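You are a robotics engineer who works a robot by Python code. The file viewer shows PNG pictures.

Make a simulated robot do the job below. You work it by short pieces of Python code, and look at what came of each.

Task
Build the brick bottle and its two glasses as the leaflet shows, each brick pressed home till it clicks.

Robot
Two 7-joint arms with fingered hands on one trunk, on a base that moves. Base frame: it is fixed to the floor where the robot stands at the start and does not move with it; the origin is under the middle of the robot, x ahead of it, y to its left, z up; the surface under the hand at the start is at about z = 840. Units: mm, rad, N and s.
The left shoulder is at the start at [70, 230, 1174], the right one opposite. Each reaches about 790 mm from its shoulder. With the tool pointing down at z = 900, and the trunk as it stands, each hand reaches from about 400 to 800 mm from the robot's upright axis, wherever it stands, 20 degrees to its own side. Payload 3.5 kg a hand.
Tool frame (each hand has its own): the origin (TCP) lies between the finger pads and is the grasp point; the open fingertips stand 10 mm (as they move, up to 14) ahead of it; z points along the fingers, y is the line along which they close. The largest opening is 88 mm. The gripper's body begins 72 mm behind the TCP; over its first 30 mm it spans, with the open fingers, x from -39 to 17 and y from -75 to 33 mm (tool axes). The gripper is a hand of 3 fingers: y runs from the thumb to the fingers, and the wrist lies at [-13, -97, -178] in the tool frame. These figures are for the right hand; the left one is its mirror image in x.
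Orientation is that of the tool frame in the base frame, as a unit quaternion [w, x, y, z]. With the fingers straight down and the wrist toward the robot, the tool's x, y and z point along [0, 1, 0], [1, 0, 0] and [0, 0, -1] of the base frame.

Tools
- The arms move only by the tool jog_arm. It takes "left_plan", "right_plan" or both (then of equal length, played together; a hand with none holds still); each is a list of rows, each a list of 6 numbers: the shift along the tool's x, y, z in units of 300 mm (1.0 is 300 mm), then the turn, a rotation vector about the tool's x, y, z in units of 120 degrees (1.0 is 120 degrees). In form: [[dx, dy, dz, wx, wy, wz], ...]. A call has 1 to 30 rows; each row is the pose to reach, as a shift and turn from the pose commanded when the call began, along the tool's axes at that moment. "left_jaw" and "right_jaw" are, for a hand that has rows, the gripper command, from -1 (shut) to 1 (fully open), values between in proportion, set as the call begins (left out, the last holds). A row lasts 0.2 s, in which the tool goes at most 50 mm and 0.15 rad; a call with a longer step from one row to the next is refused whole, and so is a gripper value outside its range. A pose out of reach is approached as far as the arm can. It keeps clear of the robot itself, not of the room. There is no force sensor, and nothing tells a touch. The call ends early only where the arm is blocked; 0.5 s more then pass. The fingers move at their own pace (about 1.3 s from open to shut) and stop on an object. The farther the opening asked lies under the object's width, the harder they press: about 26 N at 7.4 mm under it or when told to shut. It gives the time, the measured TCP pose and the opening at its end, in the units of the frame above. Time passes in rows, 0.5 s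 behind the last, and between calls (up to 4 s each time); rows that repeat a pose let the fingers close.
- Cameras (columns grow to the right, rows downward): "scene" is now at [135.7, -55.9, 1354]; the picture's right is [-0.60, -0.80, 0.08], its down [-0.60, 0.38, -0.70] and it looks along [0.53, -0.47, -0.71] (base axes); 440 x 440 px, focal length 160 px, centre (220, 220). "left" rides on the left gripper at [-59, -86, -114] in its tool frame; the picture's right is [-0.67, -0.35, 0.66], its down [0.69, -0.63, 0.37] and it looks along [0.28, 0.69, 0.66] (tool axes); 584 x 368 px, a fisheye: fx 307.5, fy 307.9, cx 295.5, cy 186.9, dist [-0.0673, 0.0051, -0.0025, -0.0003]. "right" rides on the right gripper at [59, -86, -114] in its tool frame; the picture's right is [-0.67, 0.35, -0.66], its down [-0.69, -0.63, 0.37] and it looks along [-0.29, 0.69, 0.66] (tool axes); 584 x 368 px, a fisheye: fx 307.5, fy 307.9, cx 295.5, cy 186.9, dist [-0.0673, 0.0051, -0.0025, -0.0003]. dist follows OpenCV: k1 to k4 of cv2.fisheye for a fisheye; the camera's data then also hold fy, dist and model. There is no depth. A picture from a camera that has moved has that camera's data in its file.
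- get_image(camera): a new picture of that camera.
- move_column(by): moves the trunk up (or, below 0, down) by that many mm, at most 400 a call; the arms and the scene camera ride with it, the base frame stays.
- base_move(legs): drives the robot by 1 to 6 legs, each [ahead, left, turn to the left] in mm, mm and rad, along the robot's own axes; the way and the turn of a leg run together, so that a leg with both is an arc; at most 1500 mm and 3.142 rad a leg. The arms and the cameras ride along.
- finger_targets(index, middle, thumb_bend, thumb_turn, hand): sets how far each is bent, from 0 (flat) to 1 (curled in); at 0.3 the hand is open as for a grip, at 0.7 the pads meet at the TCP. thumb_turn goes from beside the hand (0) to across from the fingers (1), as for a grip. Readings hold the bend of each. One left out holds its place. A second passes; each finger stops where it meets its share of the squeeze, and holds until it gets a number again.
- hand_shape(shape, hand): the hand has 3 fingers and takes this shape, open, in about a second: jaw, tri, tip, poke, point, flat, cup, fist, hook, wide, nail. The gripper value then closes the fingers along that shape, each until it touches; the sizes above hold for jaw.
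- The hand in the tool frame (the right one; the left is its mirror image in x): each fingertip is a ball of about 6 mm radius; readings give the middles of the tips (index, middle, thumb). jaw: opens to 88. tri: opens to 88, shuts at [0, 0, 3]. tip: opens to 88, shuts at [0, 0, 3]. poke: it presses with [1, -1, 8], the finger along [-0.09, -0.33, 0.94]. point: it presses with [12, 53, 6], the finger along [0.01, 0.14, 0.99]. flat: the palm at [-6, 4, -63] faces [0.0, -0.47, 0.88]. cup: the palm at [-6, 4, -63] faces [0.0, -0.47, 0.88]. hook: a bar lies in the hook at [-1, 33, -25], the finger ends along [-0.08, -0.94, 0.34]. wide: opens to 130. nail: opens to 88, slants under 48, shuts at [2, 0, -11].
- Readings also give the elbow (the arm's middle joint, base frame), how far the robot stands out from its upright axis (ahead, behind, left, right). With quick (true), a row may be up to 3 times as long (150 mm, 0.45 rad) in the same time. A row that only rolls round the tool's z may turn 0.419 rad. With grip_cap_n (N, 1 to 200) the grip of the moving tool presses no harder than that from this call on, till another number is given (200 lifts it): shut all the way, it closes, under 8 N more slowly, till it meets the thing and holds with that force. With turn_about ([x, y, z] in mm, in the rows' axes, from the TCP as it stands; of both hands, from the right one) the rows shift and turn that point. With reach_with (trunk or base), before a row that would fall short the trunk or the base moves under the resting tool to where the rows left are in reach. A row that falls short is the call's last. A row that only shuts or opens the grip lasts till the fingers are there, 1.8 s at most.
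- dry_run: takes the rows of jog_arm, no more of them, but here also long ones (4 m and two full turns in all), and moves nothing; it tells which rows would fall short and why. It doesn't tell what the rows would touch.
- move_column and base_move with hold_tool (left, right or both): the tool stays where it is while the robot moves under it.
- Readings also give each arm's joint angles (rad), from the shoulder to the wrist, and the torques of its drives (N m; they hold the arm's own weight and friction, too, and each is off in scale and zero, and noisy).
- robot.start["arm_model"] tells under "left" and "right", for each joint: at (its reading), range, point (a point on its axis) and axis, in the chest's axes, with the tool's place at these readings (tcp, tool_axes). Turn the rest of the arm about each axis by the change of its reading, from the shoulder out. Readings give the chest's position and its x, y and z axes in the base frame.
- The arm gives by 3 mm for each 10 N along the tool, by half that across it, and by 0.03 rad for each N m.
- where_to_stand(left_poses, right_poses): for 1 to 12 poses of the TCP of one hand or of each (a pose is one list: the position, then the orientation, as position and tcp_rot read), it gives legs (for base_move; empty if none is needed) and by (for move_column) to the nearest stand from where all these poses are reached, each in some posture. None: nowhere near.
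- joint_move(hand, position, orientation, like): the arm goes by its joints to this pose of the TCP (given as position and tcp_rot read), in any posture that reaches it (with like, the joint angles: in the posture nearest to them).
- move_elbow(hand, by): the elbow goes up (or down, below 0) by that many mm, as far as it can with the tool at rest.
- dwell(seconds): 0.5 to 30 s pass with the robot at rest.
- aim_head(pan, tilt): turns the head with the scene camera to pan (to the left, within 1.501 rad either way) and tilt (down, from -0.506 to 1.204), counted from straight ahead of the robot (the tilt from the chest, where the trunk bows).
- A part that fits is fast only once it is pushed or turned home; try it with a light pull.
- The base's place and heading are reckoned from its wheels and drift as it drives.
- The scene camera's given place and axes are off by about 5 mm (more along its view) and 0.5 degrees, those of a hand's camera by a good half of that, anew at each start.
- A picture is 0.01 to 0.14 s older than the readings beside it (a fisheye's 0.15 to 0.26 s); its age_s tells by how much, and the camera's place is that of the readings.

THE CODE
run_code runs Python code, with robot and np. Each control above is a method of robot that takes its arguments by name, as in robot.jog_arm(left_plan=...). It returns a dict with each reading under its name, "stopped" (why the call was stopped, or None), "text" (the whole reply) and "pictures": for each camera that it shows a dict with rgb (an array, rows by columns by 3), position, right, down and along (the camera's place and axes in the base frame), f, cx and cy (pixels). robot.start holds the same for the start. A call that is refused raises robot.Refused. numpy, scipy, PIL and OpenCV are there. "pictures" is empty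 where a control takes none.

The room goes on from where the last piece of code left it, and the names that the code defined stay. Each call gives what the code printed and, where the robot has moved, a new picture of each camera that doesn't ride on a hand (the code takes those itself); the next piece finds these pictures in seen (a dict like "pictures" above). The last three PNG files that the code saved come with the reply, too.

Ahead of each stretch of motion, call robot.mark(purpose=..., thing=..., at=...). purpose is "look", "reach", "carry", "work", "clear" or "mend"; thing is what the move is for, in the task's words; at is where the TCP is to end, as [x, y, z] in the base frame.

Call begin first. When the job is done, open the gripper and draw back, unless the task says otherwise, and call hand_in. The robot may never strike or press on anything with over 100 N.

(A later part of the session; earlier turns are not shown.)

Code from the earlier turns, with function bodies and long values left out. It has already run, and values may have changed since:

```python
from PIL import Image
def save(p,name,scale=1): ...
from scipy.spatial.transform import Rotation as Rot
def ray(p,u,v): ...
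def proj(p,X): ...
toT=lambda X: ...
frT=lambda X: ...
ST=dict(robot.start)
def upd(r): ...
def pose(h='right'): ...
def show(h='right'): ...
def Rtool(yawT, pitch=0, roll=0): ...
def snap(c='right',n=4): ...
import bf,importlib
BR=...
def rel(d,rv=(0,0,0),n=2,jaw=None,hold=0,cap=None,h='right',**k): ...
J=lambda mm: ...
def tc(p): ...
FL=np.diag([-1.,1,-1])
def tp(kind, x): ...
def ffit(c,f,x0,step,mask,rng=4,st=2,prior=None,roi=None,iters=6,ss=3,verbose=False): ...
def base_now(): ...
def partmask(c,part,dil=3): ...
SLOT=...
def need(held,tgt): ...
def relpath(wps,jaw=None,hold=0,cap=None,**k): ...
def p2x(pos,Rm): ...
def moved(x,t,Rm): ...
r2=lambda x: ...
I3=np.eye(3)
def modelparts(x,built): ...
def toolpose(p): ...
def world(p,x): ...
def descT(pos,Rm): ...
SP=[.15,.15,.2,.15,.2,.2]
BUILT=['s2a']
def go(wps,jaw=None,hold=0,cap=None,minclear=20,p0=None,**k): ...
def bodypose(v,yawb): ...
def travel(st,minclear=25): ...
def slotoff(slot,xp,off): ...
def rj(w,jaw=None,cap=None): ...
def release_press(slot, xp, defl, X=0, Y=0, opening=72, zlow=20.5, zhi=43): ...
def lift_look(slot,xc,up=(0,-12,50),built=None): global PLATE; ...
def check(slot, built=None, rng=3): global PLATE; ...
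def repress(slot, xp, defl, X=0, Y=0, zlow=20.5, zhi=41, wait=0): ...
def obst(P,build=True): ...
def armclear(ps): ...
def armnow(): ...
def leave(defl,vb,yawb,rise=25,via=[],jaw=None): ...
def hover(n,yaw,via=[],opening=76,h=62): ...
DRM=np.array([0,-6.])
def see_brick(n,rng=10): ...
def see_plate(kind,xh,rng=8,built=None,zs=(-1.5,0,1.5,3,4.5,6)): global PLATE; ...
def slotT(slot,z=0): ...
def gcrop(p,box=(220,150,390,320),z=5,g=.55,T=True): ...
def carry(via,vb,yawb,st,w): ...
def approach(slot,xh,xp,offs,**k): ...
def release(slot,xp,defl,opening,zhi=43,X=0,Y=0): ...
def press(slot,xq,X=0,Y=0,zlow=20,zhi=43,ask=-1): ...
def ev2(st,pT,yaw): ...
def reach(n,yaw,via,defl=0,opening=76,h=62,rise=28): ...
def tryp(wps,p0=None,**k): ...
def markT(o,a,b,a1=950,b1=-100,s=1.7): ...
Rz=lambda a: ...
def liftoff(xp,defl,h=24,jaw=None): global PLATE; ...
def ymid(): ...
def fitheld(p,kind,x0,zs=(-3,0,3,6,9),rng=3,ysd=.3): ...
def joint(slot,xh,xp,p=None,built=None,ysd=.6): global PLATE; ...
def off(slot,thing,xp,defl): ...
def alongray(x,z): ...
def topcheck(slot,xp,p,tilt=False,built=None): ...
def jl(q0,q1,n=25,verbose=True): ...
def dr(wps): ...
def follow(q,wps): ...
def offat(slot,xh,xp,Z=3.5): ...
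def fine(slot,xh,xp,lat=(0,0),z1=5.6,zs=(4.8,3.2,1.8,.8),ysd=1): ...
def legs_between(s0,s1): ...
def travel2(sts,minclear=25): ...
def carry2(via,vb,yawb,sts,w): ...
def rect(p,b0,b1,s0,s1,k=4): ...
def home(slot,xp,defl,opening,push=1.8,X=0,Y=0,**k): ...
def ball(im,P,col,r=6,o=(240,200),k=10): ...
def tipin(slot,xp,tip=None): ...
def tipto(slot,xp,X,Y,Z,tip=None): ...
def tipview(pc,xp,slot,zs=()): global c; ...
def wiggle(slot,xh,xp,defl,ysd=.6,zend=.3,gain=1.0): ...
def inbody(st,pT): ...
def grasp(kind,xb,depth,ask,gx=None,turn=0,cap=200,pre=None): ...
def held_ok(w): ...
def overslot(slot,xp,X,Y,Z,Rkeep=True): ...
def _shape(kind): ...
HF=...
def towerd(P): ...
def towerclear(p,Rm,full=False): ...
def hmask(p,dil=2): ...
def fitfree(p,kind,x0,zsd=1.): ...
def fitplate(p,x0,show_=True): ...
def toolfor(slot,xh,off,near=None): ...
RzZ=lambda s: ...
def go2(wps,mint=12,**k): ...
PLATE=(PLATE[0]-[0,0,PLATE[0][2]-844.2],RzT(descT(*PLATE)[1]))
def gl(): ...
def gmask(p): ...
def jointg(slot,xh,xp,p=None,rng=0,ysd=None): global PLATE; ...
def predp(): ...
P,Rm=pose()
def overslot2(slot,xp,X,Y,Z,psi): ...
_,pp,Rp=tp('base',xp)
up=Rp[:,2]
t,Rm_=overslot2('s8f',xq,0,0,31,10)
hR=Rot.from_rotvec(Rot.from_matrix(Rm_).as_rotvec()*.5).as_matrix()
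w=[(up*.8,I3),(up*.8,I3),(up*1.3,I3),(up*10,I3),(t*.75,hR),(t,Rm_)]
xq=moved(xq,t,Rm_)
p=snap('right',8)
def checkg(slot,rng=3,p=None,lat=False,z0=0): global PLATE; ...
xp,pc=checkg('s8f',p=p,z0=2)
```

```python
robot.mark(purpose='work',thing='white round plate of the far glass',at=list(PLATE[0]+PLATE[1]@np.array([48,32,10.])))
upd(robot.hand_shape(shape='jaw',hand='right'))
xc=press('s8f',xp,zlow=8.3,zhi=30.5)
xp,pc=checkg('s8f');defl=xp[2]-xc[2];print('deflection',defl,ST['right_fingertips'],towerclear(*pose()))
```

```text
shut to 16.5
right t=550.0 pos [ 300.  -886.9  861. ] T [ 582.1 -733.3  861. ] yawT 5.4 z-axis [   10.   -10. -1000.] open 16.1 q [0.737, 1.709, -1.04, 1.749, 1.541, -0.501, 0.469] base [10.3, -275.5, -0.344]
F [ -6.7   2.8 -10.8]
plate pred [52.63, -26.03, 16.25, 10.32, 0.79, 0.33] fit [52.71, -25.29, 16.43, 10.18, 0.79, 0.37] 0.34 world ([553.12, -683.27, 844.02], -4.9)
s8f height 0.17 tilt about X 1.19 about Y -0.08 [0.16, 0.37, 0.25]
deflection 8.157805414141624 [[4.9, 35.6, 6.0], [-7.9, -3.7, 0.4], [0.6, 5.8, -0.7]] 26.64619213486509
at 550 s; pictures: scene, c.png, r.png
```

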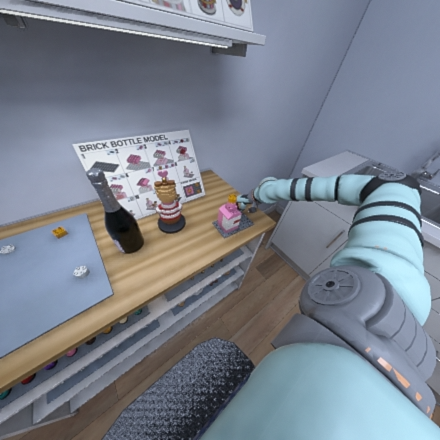

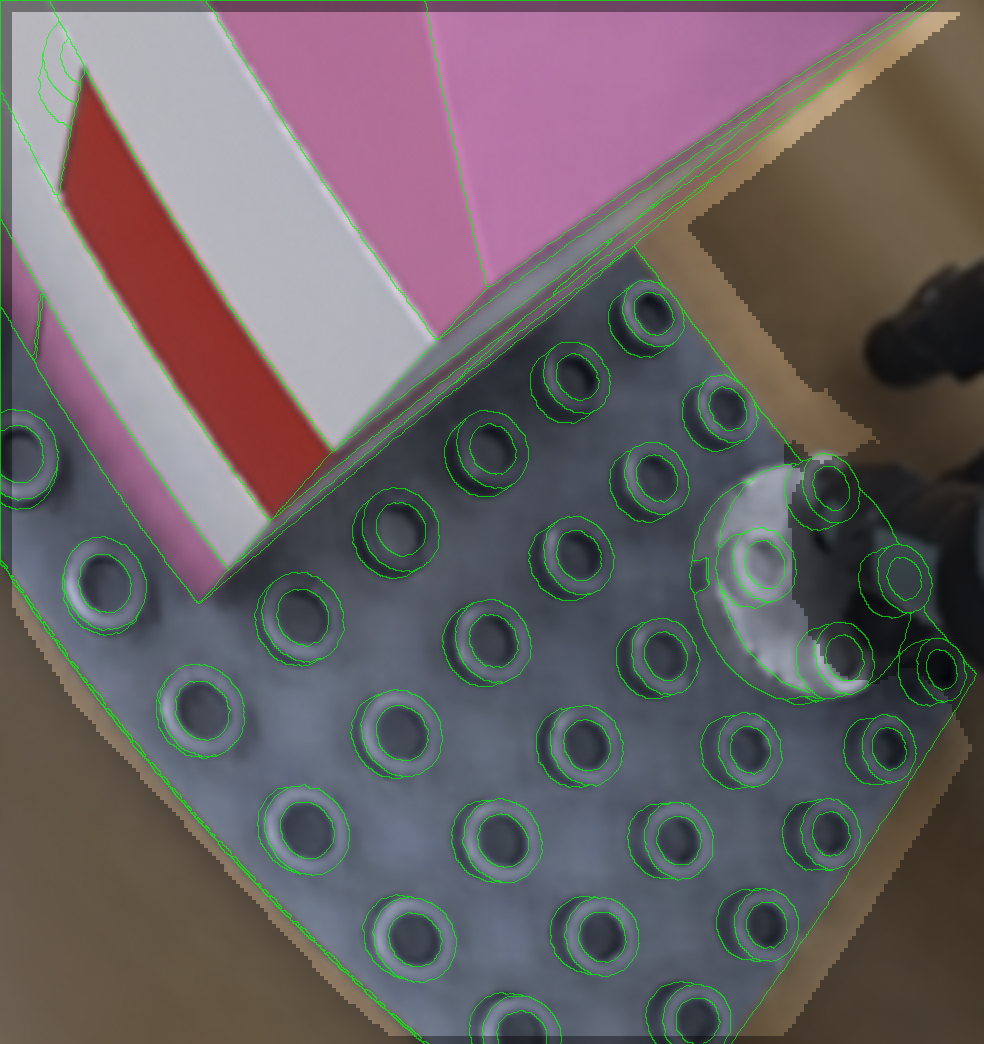

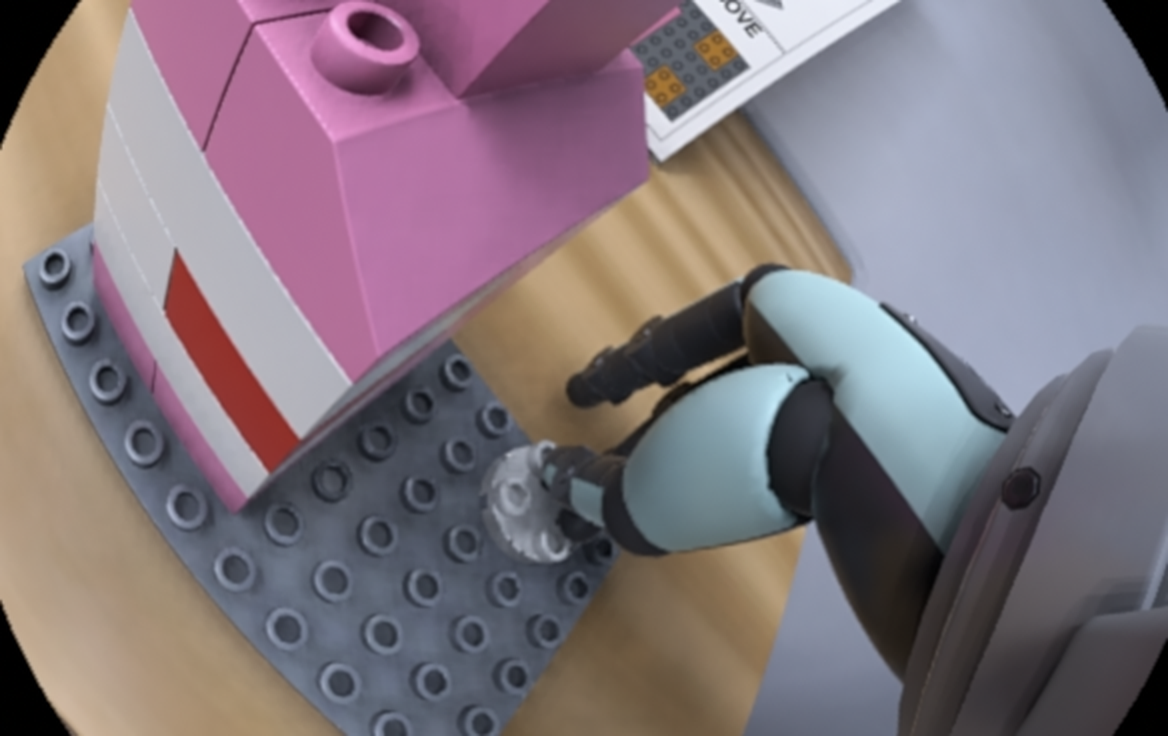

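```python
def topg(slot,xp,p,tilt=False):
    built=[s for s in gl() if s!=slot];c=tc(p);m=gmask(p)
    def f(y):
        k,pos,Rk=slotoff(slot,y[:6],(0,0,y[6]));_,pp,Rp=tp('base',y[:6]);tl=[y[7],y[8],0] if tilt else [0,0,0]
        return modelparts(y[:6],built)+[(k,pos,Rp@Rot.from_rotvec(np.radians(tl)).as_matrix()@Rp.T@Rk)]
    y0=list(xp)+[0]+[0,0]*tilt;v=bf.View(c,ray,proj,f(np.array(y0)),mask=m,ss=3,margin=5)
    y,sd=bf.fit([v],lambda y:[f(y)],y0,SP+[.25]+[.6,.8]*tilt,iters=6);print(slot,'top height',r2(y[6:]),r2(sd[6:]));return v
topg('s8f',xp,pc);print(ST['right_bend'],ST['right_joint torques'],ST['right_shape']);print(ST['text'][:1500])
Image.fromarray(pc['rgb'][170:310,200:360]).resize((1120,980),Image.LANCZOS).save('z.png')
```

```text
s8f top height [-0.22] [0.06]
[0.41, 0.73, 0.72, 1.0] [-0.32, 4.03, -1.1, 1.3, 0.53, -1.6, 0.07] jaw
clock: 550.0
left_position: [419.4, -102.0, 1130.1]
left_tcp_rot: [0.002, 0.819, 0.573, -0.001]
left_opening: 87.8
left_shape: jaw
left_bend: [0.3, 0.3, 0.3, 0.97]
left_fingertips: [[-6.0, 49.2, 2.5], [8.9, 50.1, 3.1], [-0.1, -50.3, 0.6]]
left_joint angles: [1.122, 2.375, -0.494, 2.496, 2.274, -1.15, 1.112]
left_joint torques: [2.1, 4.97, 2.9, -3.68, -0.07, 0.23, 0.07]
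left_elbow: [158.9, 169.9, 1316.2]
right_position: [300.0, -886.9, 861.0]
right_tcp_rot: [0.007, 0.79, 0.613, 0.001]
right_opening: 16.1
right_shape: jaw
right_bend: [0.41, 0.73, 0.72, 1.0]
right_fingertips: [[4.9, 35.6, 6.0], [-7.9, -3.7, 0.4], [0.6, 5.8, -0.7]]
right_joint angles: [0.737, 1.709, -1.04, 1.749, 1.541, -0.501, 0.469]
right_joint torques: [-0.32, 4.03, -1.1, 1.3, 0.53, -1.6, 0.07]
right_elbow: [-48.1, -820.4, 1171.1]
trunk travel left (down, up): [-220.0, 235.0]
robot x, y, heading: [10.3, -275.5, -0.344]
stands out: [526.0, 257.0, 551.0, 594.0]
chest position: [22.7, -279.6, 1140.3]
chest axes: [[0.9296, -0.3373, -0.1489], [0.3409, 0.9401, -0.0014], [0.1404, -0.0495, 0.9889]]
head pan, tilt: [-0.651, 0.677]
at 550 s; pictures: z.png
```

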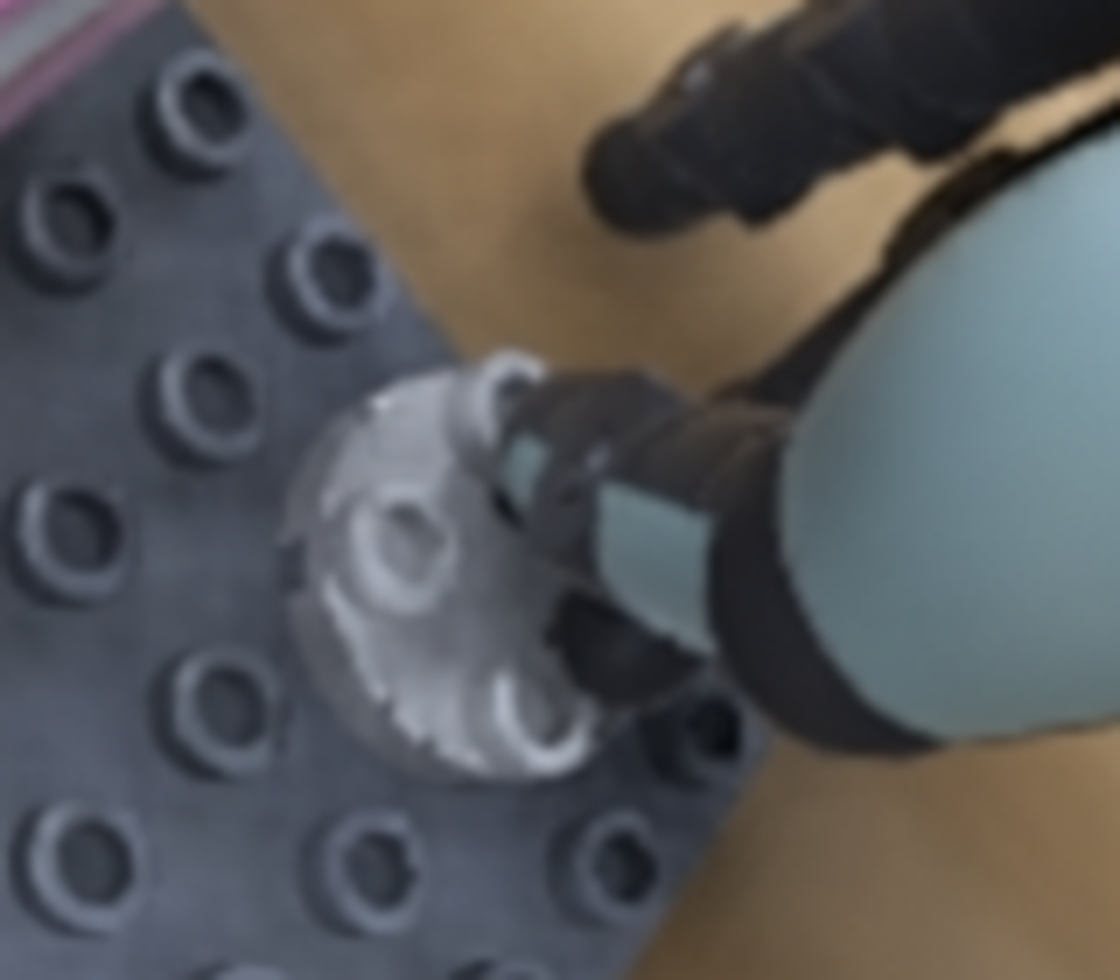

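```python
def offg(slot,thing,xp,defl,h=26):
    robot.mark(purpose='clear',thing=thing,at=list(pose()[0]+[0,0,h]))
    old=PLATE[0].copy();_,pp,Rp=tp('base',xp);up=Rp[:,2]
    rj([(up*defl*.7,I3),(up*(defl+4),I3),(up*(defl+h*.65),I3),(up*(defl+h),I3),(up*(defl+h),I3)])
    x,p=checkg(slot);topg(slot,x,p);print('plate moved',r2(PLATE[0]-old),ST['right_fingertips'],ST['right_bend'])
    return x,p
xp,pc=offg('s8f','white round plate of the far glass',xp,defl)
```

```text
plate pred [53.86, -25.79, 42.32, 10.2, 0.26, 0.1] fit [53.66, -25.06, 43.04, 10.24, 0.15, 0.0] 0.39 world ([553.86, -683.4, 843.31], -4.9)
s8f height 0.01 tilt about X 0.31 about Y -0.08 [0.04, 0.13, 0.13]
s8f top height [-0.03] [0.04]
plate moved [0.65, -0.37, -0.72] [[4.9, 21.2, 3.0], [-9.5, -6.8, -2.6], [3.3, 19.0, -7.3]] [0.56, 0.75, 0.76, 1.0]
at 551 s; pictures: scene, c.png, r.png
```

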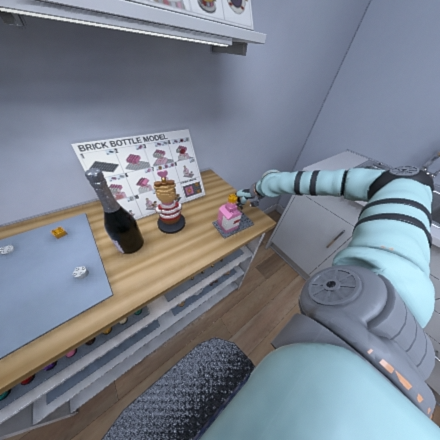

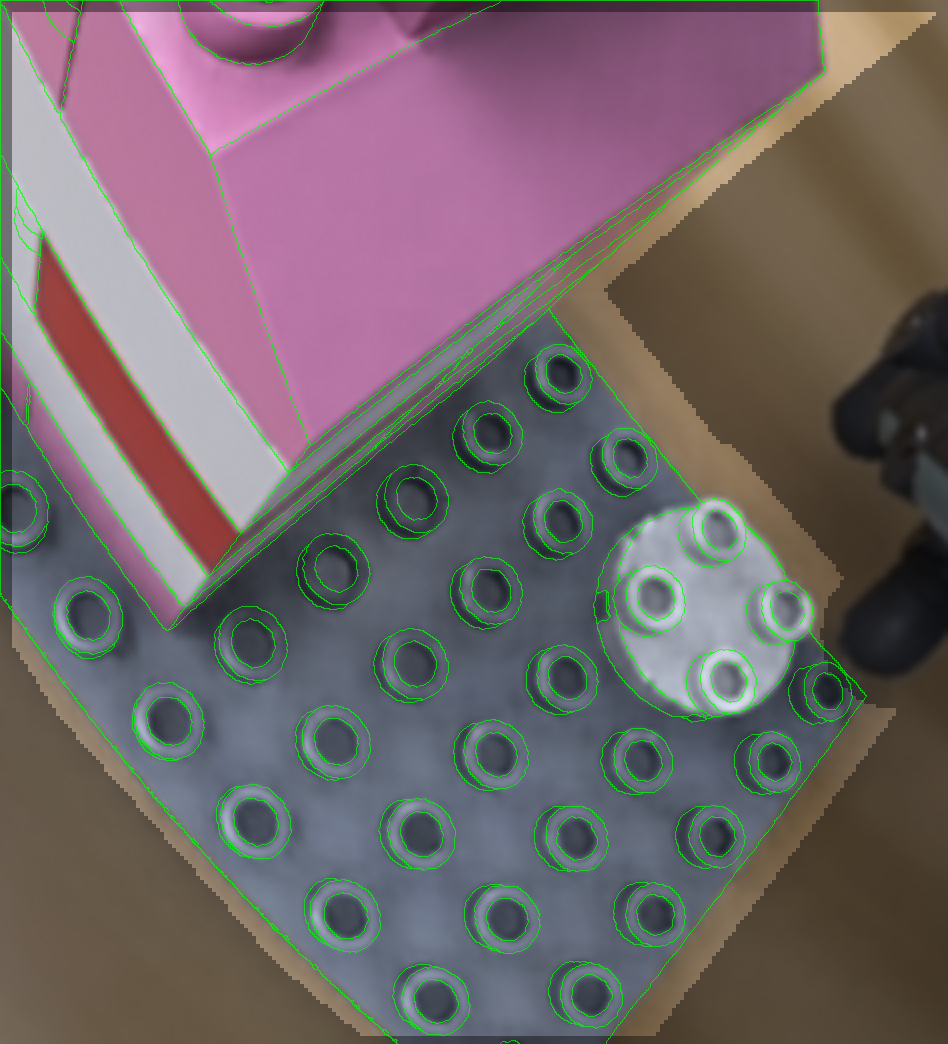

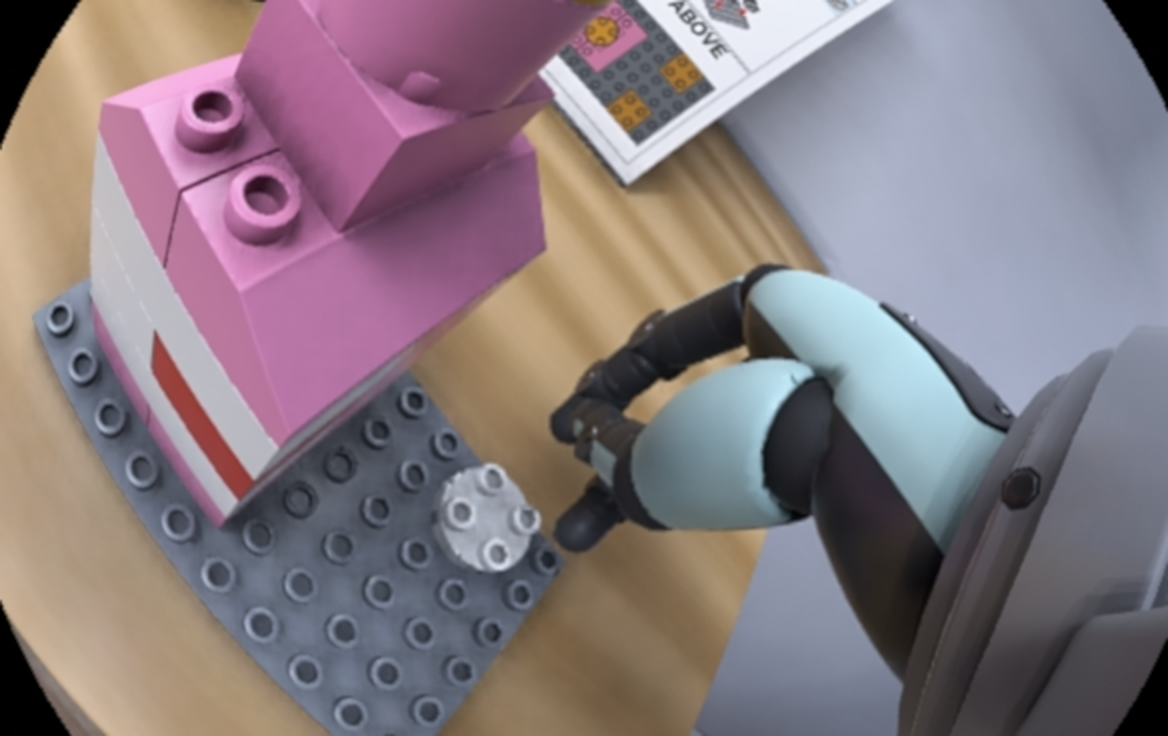

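```python
BUILT.append('s8f')
for turn in(0,4,8,12,15):
    xh_=[3.2,-1.6,1.1,turn,-9.3,-.8]
    print(turn,[towerclear(*toolfor('s8n',xh_,(0,0,z)),True) for z in(0,10,25,45)])
for st in[(132,205,24),(132,180,22),(135,160,20),(140,130,15),(125,220,26)]:
    print(st,np.round(inbody(st,[857,24,850])),[ev2(st,[859,22,846],y) for y in(0,)],ev2(st,[859,22,900],0))
print(base_now())
```

```text
0 [(32, 5), (32, 5), (32, 5), (33, 5)]
4 [(29, 5), (29, 5), (29, 5), (30, 5)]
8 [(26, 5), (26, 5), (26, 5), (28, 5)]
12 [(23, 5), (23, 5), (23, 5), (25, 5)]
15 [(21, 5), (21, 5), (21, 5), (23, 5)]
(132, 205, 24) [ 589. -460.  850.] [(np.float64(1.14), 138, [0.6, 0.8, -0.0, 1.4, 0.9, -1.5, 0.9])] (np.float64(1.08), 133, [0.7, 0.8, -0.0, 1.4, 1.0, -1.7, 1.0])
(132, 180, 22) [ 614. -416.  850.] [(np.float64(1.18), 127, [0.7, 0.8, -0.2, 1.3, 0.9, -1.5, 1.0])] (np.float64(1.11), 122, [0.7, 0.7, -0.0, 1.4, 0.9, -1.7, 1.0])
(135, 160, 20) [ 632. -375.  850.] [(np.float64(1.21), 118, [0.8, 0.8, -0.4, 1.3, 1.0, -1.4, 1.1])] (np.float64(1.14), 113, [0.8, 0.8, -0.2, 1.4, 1.0, -1.6, 1.1])
(140, 130, 15) [ 665. -288.  850.] [(np.float64(1.17), 113, [1.3, 0.9, -1.4, 1.2, 1.2, -1.0, 1.4])] (np.float64(1.24), 107, [1.1, 0.9, -0.8, 1.3, 1.2, -1.4, 1.3])
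(125, 220, 26) [ 572. -497.  850.] [(np.float64(1.15), 149, [0.5, 0.9, -0.0, 1.4, 1.0, -1.4, 0.9])] (np.float64(1.09), 144, [0.6, 0.9, 0.0, 1.4, 1.1, -1.6, 1.0])
[ 102.8 -255.8    0. ]
at 551 s; pictures: none, as the robot has not moved
```

```python
robot.mark(purpose='reach',thing='white round plate of the near glass',at=list(frT([859,22,843])))
P,Rm=pose()
w=[(frT([580,-738,960]),Rtool(6)),(frT([570,-730,1035]),Rtool(3)),bodypose([445,-420,1046],-10)]
go2(w,jaw=1)
print(ST['right_fingertips'])
travel2([(90,130,0),(132,185,22)]);show()
```

```text
tower clear (33, 17)
rows 7 clear 171 elbow [ 184.3 -772.3 1257. ]
right t=553.3 pos [ 287.4 -819.5 1047. ] T [ 547.5 -674.1 1047. ] yawT -10.1 z-axis [   -2.    -8. -1000.] open 81.7 q [0.92, 2.014, -0.731, 2.124, 1.763, -1.098, 1.138] base [10.3, -275.5, -0.344]
[[4.7, 46.0, 2.4], [-9.8, 49.8, 2.7], [0.6, -49.8, 1.6]]
legs [[-12.66, 385.81, -0.0], [52.04, 46.26, 0.38]] now [133.4 175.4  21.9] clear 39
right t=557.5 pos [ 644.1 -277.9 1044.8] T [ 700.1  -43.8 1044.8] yawT 12.1 z-axis [   -2.    -4. -1000.] open 81.7 q [0.918, 2.014, -0.735, 2.121, 1.77, -1.089, 1.129] base [184.8, 120.0, 0.037]
at 558 s; pictures: scene
```

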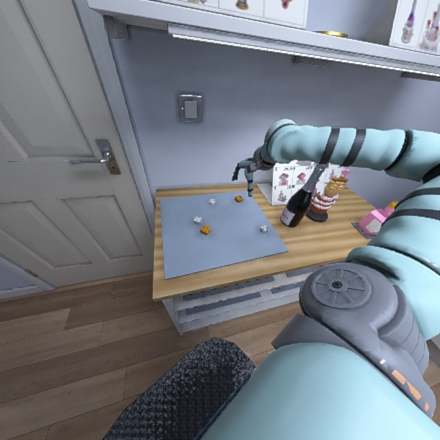

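```python
upd(robot.hand_shape(shape='nail',hand='right'))
DRM[:]=[3,-5]
hover('Wp2',-4,via=[(frT([800,0,975]),Rtool(2))],opening=42,h=52)
print(ST['right_fingertips'],ST['right_opening'])
xb,p=see_brick('Wp2',rng=12)
```

```text
rows 8 clear 69 elbow [ 541.3 -175.3 1093.5]
right t=562.6 pos [ 816.5 -272.   898.1] T [860.4  20.  898.1] yawT -3.9 z-axis [   -3.     1. -1000.] open 41.4 q [1.021, 1.197, -0.845, 1.442, 1.264, -1.349, 1.382] base [184.7, 119.9, 0.036]
arm clear 121
[[0.3, 26.7, -9.5], [-6.4, -2.9, -39.4], [0.1, -28.1, -10.4]] 41.4
Wp2 pred [-1.21, -1.75, 52.8, 3.19, -0.01, 0.02] fit [-7.47, -1.0, 51.59, 3.48, -0.01, 0.02] [0.13, 0.19, 0.33, 0.15] 0.69
drift [  3.3 -11.3]
at 563 s; pictures: scene, r.png, c.png
```

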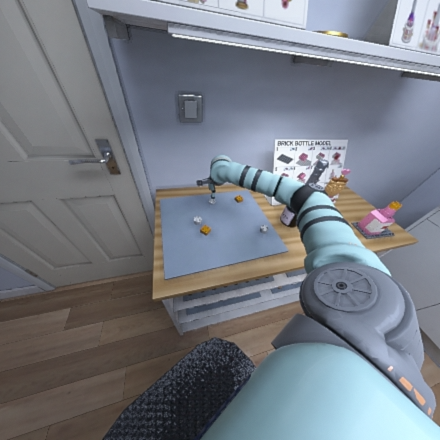

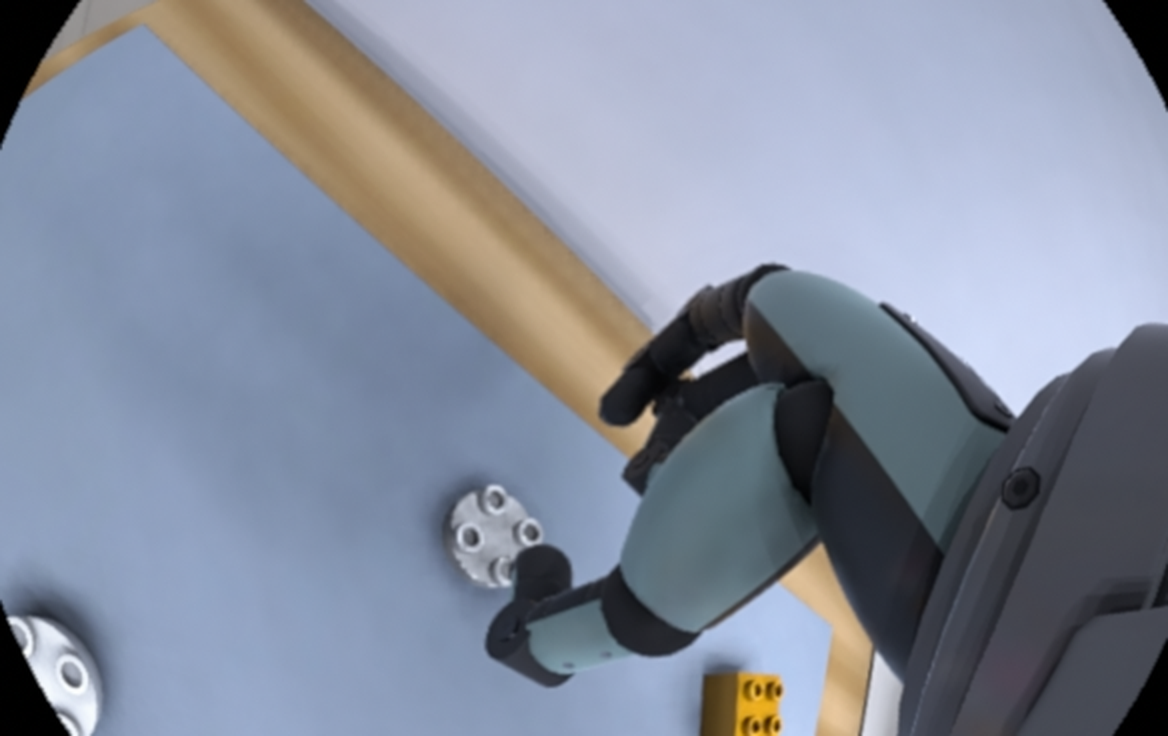

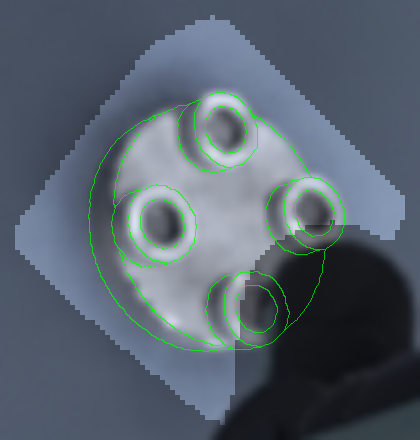

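```python
x1=np.array([2.5,-2,24,3,0,0.])
tq,Rq=need(tp('rplate',x1),tp('rplate',xb));print(tq)
relpath([(tq,Rq)]);upd(robot.dwell(seconds=.5));show()
p=snap('right',8);xb=fitfree(p,'rplate',x1);save(p,'r.png',2);print(ST['right_fingertips'])
```

```text
[-10.    1.   27.6]
right t=564.6 pos [ 814.2 -281.3  871.5] T [861.4  10.5 871.5] yawT -4.4 z-axis [    0.     0. -1000.] open 41.4 q [0.972, 1.183, -0.85, 1.415, 1.21, -1.279, 1.37] base [184.7, 119.9, 0.036]
rplate [2.69, -2.3, 23.83, 2.82, 0.0, 0.0] [0.1, 0.16, 0.24, 0.14] 0.59
[[0.3, 26.7, -9.5], [-6.4, -2.9, -39.4], [0.1, -28.1, -10.4]]
at 565 s; pictures: scene, c.png, r.png
```

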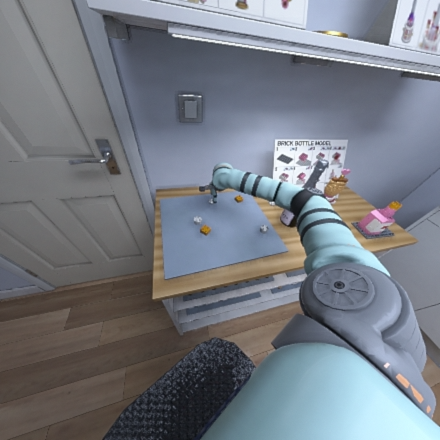

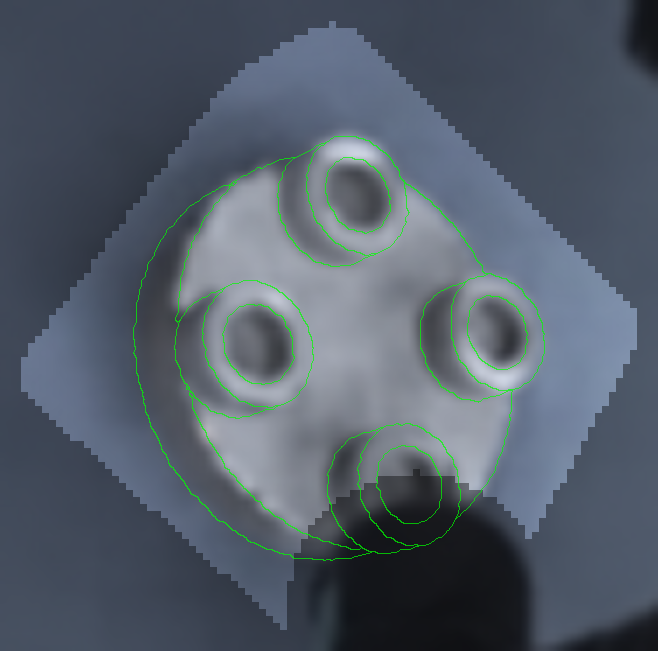

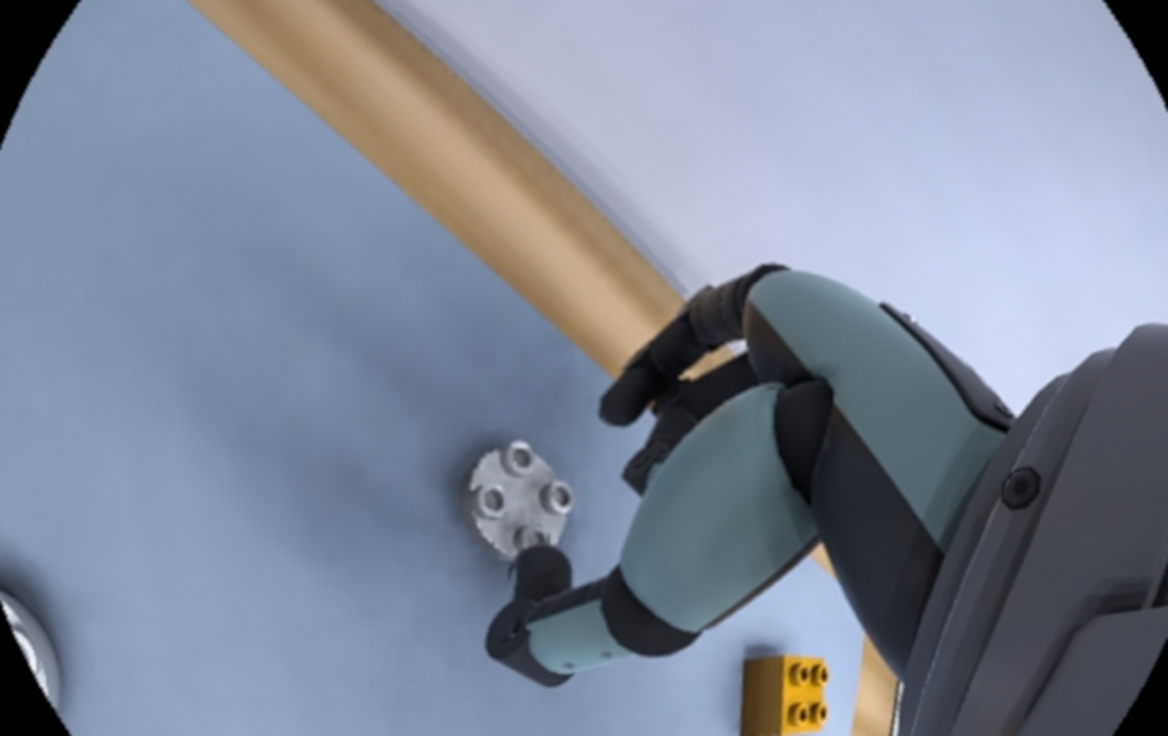

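```python
d=xb[:3]-np.array([2.6,-2,-3.0])
rj([(d*.4,I3),(d*.75,I3),(d*.93,I3),(d,I3)])
p0_=snap('right',3);show()
rel([0,0,0],n=1,jaw=-1,hold=6,cap=5);print(ST['right_opening'],ST['right_fingertips'])
robot.mark(purpose='carry',thing='white round plate of the near glass',at=list(PLATE[0]+PLATE[1]@np.array([48,-32,5.])))
rj([(np.array([0,0,-z]),I3) for z in(5,11,18,25)]);upd(robot.dwell(seconds=.5));show();print(ST['right_fingertips'])
p=snap('right',8);save(p,'r.png',2);xh=fitplate(p,[3.0,-1.6,0,3,-7,0])
```

```text
right t=565.6 pos [ 813.2 -280.6  843.1] T [860.2  10.8 843.1] yawT -4.4 z-axis [    0.     0. -1000.] open 41.3 q [0.941, 1.147, -0.86, 1.379, 1.15, -1.223, 1.365] base [184.7, 119.9, 0.036]
26.5 [[0.9, 18.2, -10.7], [-6.9, -3.0, -46.6], [1.8, -20.8, -11.5]]
right t=569.3 pos [ 812.4 -281.1  867.2] T [859.6  10.  867.2] yawT -4.4 z-axis [    0.     0. -1000.] open 25.4 q [0.965, 1.178, -0.845, 1.415, 1.203, -1.278, 1.37] base [184.7, 119.9, 0.036]
[[0.6, 18.6, -10.6], [-6.2, -2.6, -47.7], [0.8, -20.5, -10.2]]
held [2.31, -3.01, -0.2, 4.0, -5.72, -3.89] [0.3, 0.38, 0.42, 0.33, 0.53, 0.53] 0.797
held [2.33, -3.05, -0.27, 4.03, -5.73, -3.94] [0.3, 0.38, 0.42, 0.34, 0.53, 0.55] 0.799
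held [2.75, -3.46, -0.7, 3.67, -5.28, -3.28] [0.28, 0.36, 0.39, 0.31, 0.49, 0.49] 0.778
at 569 s; pictures: scene, r.png, c.png
```

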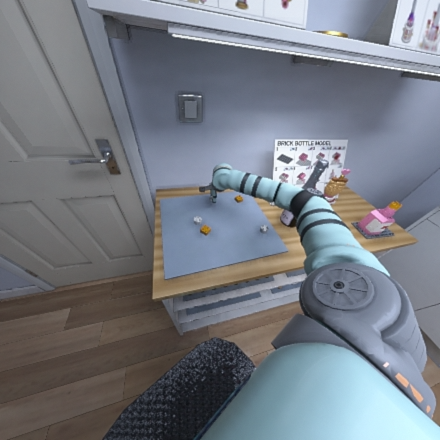

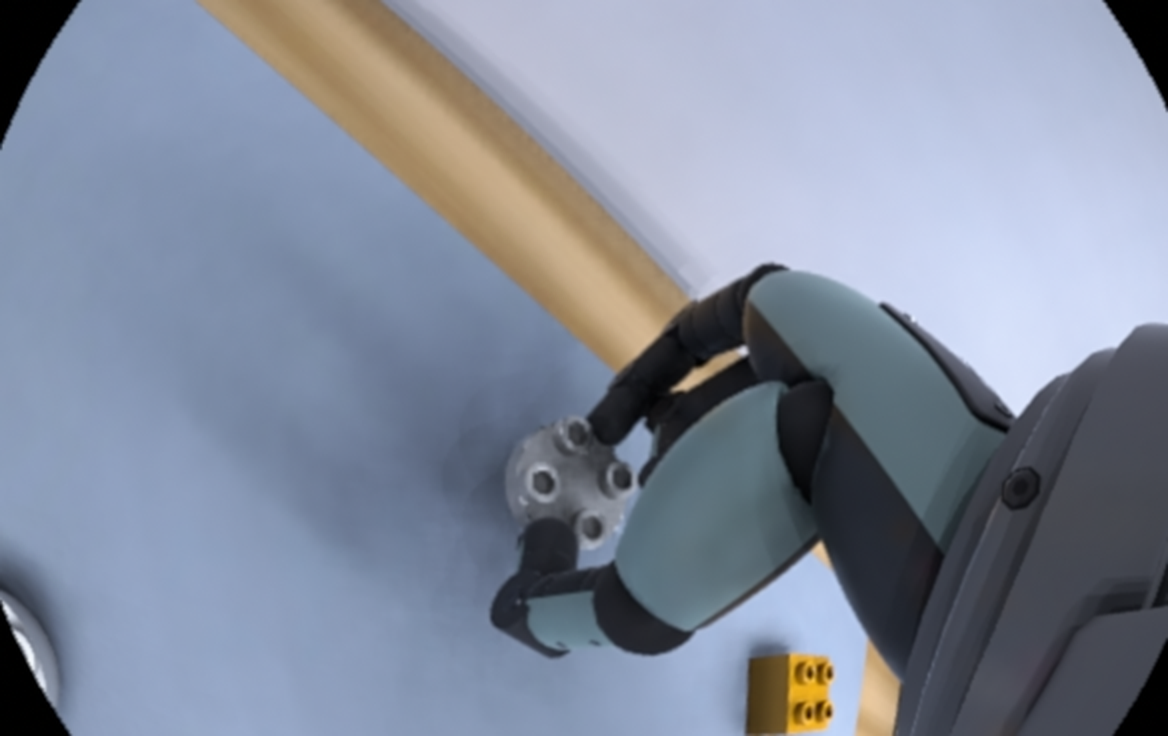

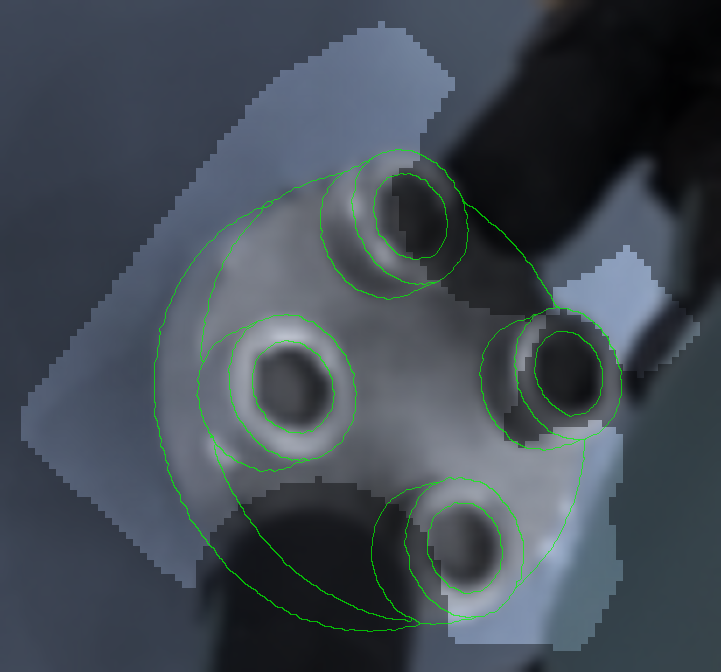

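```python
BR.pop('Wp2',None)
w=[(frT([850,8,930]),Rtool(-3)),bodypose([440,-420,1046],-5)]
go(w);print(ST['right_fingertips'])
travel2([(90,130,0),(100,-262,0)]);show();print(ST['right_fingertips'])
p=snap('right',6);save(p,'r.png',2);xh=fitplate(p,xh)
```

```text
rows 9 clear 70 elbow [ 386.8 -271.7 1272.1]
right t=571.5 pos [ 639.8 -284.6 1047.2] T [ 698.3  -51.6 1047.2] yawT 16.8 z-axis [    0.     0. -1000.] open 25.1 q [0.834, 2.08, -0.698, 2.101, 1.845, -0.956, 0.927] base [184.7, 119.9, 0.037]
[[0.6, 18.6, -10.6], [-6.2, -2.6, -47.7], [0.8, -20.5, -10.2]]
legs [[-51.42, -36.45, -0.38], [10.0, -392.0, 0.0]] now [  91.8 -253.3    0.1] clear 41
right t=575.7 pos [ 274.7 -821.4 1046.5] T [ 536.2 -680.2 1046.5] yawT -5.3 z-axis [   -1.     2. -1000.] open 25.1 q [0.833, 2.08, -0.7, 2.1, 1.847, -0.956, 0.925] base [0.8, -269.4, -0.343]
[[1.0, 18.6, -11.6], [-6.2, -2.6, -47.7], [0.8, -20.5, -10.2]]
held [1.54, -1.27, 1.25, 2.28, -8.37, -2.27] [0.17, 0.29, 0.31, 0.24, 0.46, 0.4] 0.816
held [1.53, -1.27, 1.27, 2.32, -8.27, -2.31] [0.17, 0.29, 0.31, 0.24, 0.45, 0.4] 0.815
held [1.53, -1.27, 1.22, 2.3, -8.39, -2.36] [0.17, 0.29, 0.31, 0.24, 0.46, 0.41] 0.815
at 576 s; pictures: scene, r.png, c.png
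```

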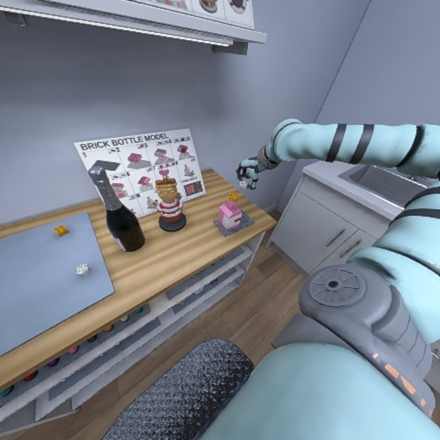

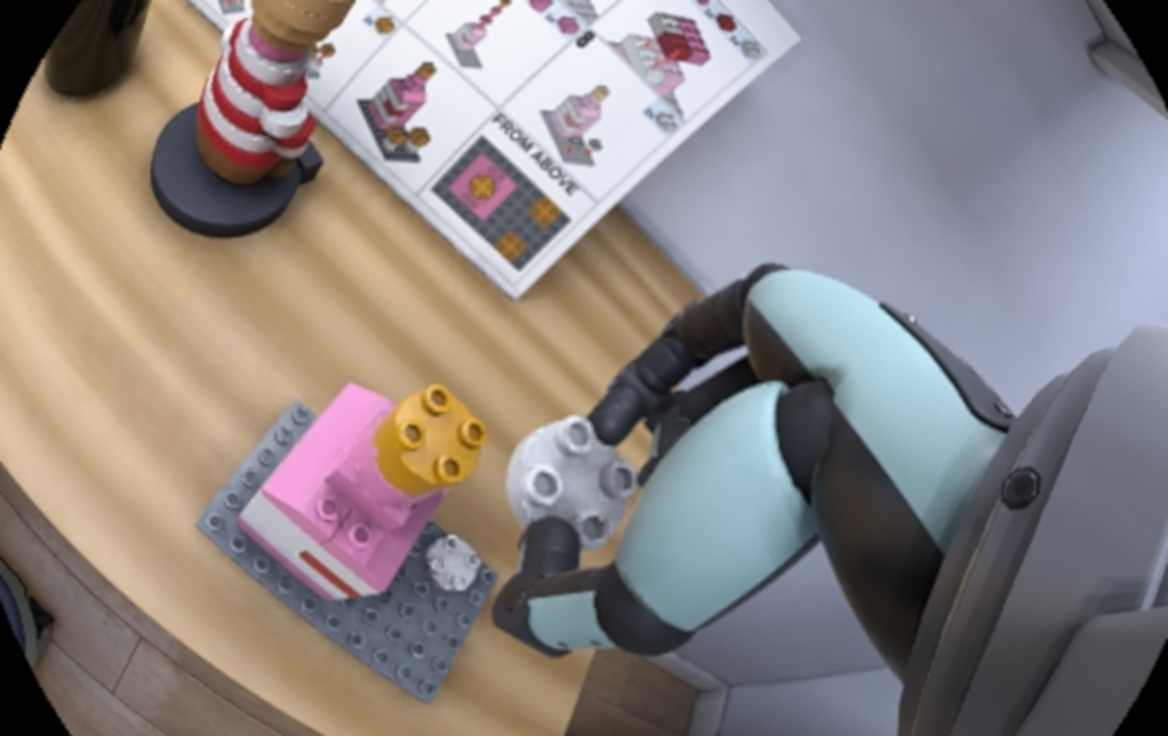

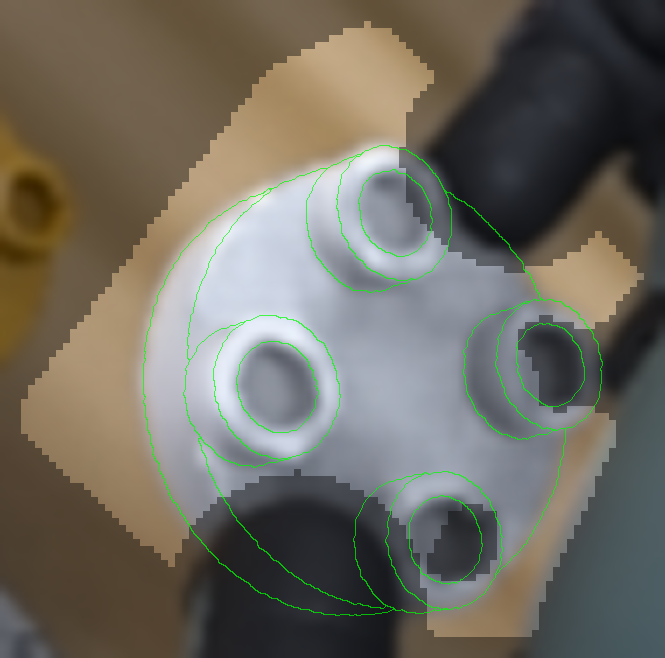

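```python
def seemodel(kind,xh,rng=12,p=None):
    global PLATE
    p=p or snap('right',6);c=tc(p);m=hmask(p);P,Rm=toolpose(p);x0=p2x(Rm.T@(PLATE[0]-P),Rm.T@PLATE[1])
    if kind: m=m|partmask(c,tp(kind,xh))
    x,sd,v=ffit(c,lambda x:modelparts(x,BUILT),x0,SP,m,rng=rng,st=2.5,ss=2,prior=(x0,[30,30,1.5,10,.3,.3]),iters=5);print('plate pred',r2(x0),'fit',r2(x),r2(sd),round(v.cost,2))
    PLATE=world(p,x);print('world',descT(*PLATE));Image.fromarray(bf.overlay(v,4)).save('c.png');return x,v.cost
xp,cst=seemodel('rplate',xh,p=p)
w=[toolfor('s8n',xh,(18,0,185)),toolfor('s8n',xh,(16,0,110)),toolfor('s8n',xh,(6,0,40))]
print([toT(a[0]) for a in w]);tryp(w)
```

```text
plate pred [-3.57, 16.87, 203.12, -0.43, -0.12, -0.24] fit [-8.21, 15.95, 202.67, -0.24, -0.05, -0.21] [0.04, 0.04, 0.11, 0.03, 0.02, 0.02] 0.49
world ([552.51, -687.93, 843.75], -5.1)
[array([ 516.1, -752.1, 1029.9]), array([ 516.3, -750.2,  954.9]), array([ 517.2, -740.4,  884.9])]
8 clear 194 every row is in reach
at 576 s; pictures: scene, c.png
```

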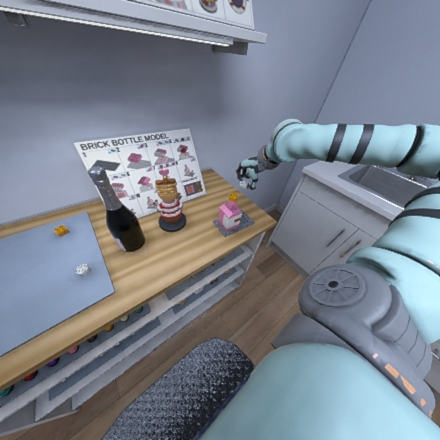

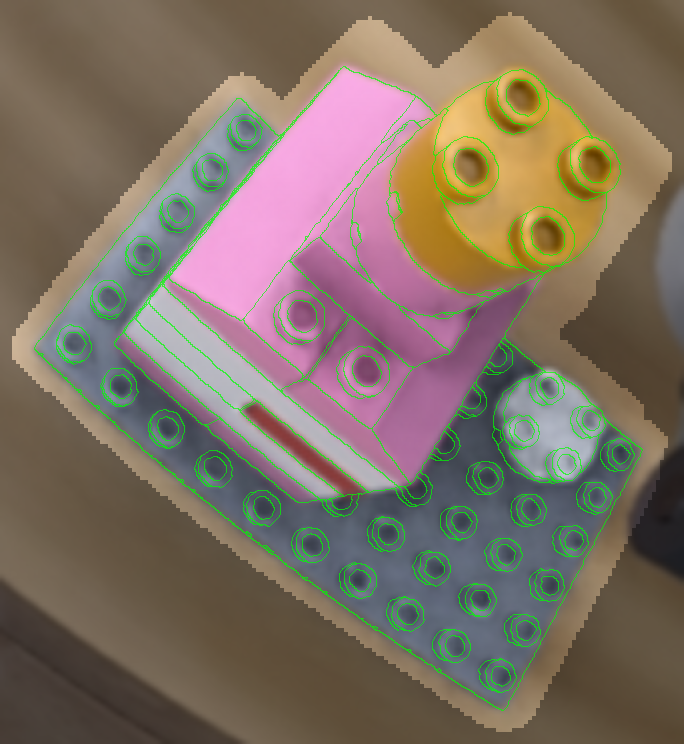

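```python
go2(w,mint=20);upd(robot.dwell(seconds=.5))
xh,xp,pc=jointg('s8n',xh,predp(),rng=3);save(pc,'r.png',2);print(towerclear(*pose()))
```

```text
tower clear (36, 0)
rows 8 clear 194 elbow [ 195.5 -782.2 1220.3]
right t=577.8 pos [ 237.4 -869.5  884.5] T [ 517.3 -738.1  884.5] yawT -2.8 z-axis [-116.   91. -989.] open 24.3 q [0.66, 1.897, -0.984, 1.902, 1.705, -0.628, 0.609] base [0.9, -269.3, -0.343]
joint held [1.76, -3.5, 0.38, 0.53, -11.04, -0.01] [0.11, 0.2, 0.23, 0.23, 0.41, 0.3] plate [50.12, 36.35, 38.01, 2.0, -7.96, -2.37] 0.5 ([551.66, -687.97, 843.76], -4.9) | off slot [3.15, -0.63, 40.76] [1.18, 3.0, 2.44]
34.565222076722534
at 578 s; pictures: scene, c.png, r.png
```

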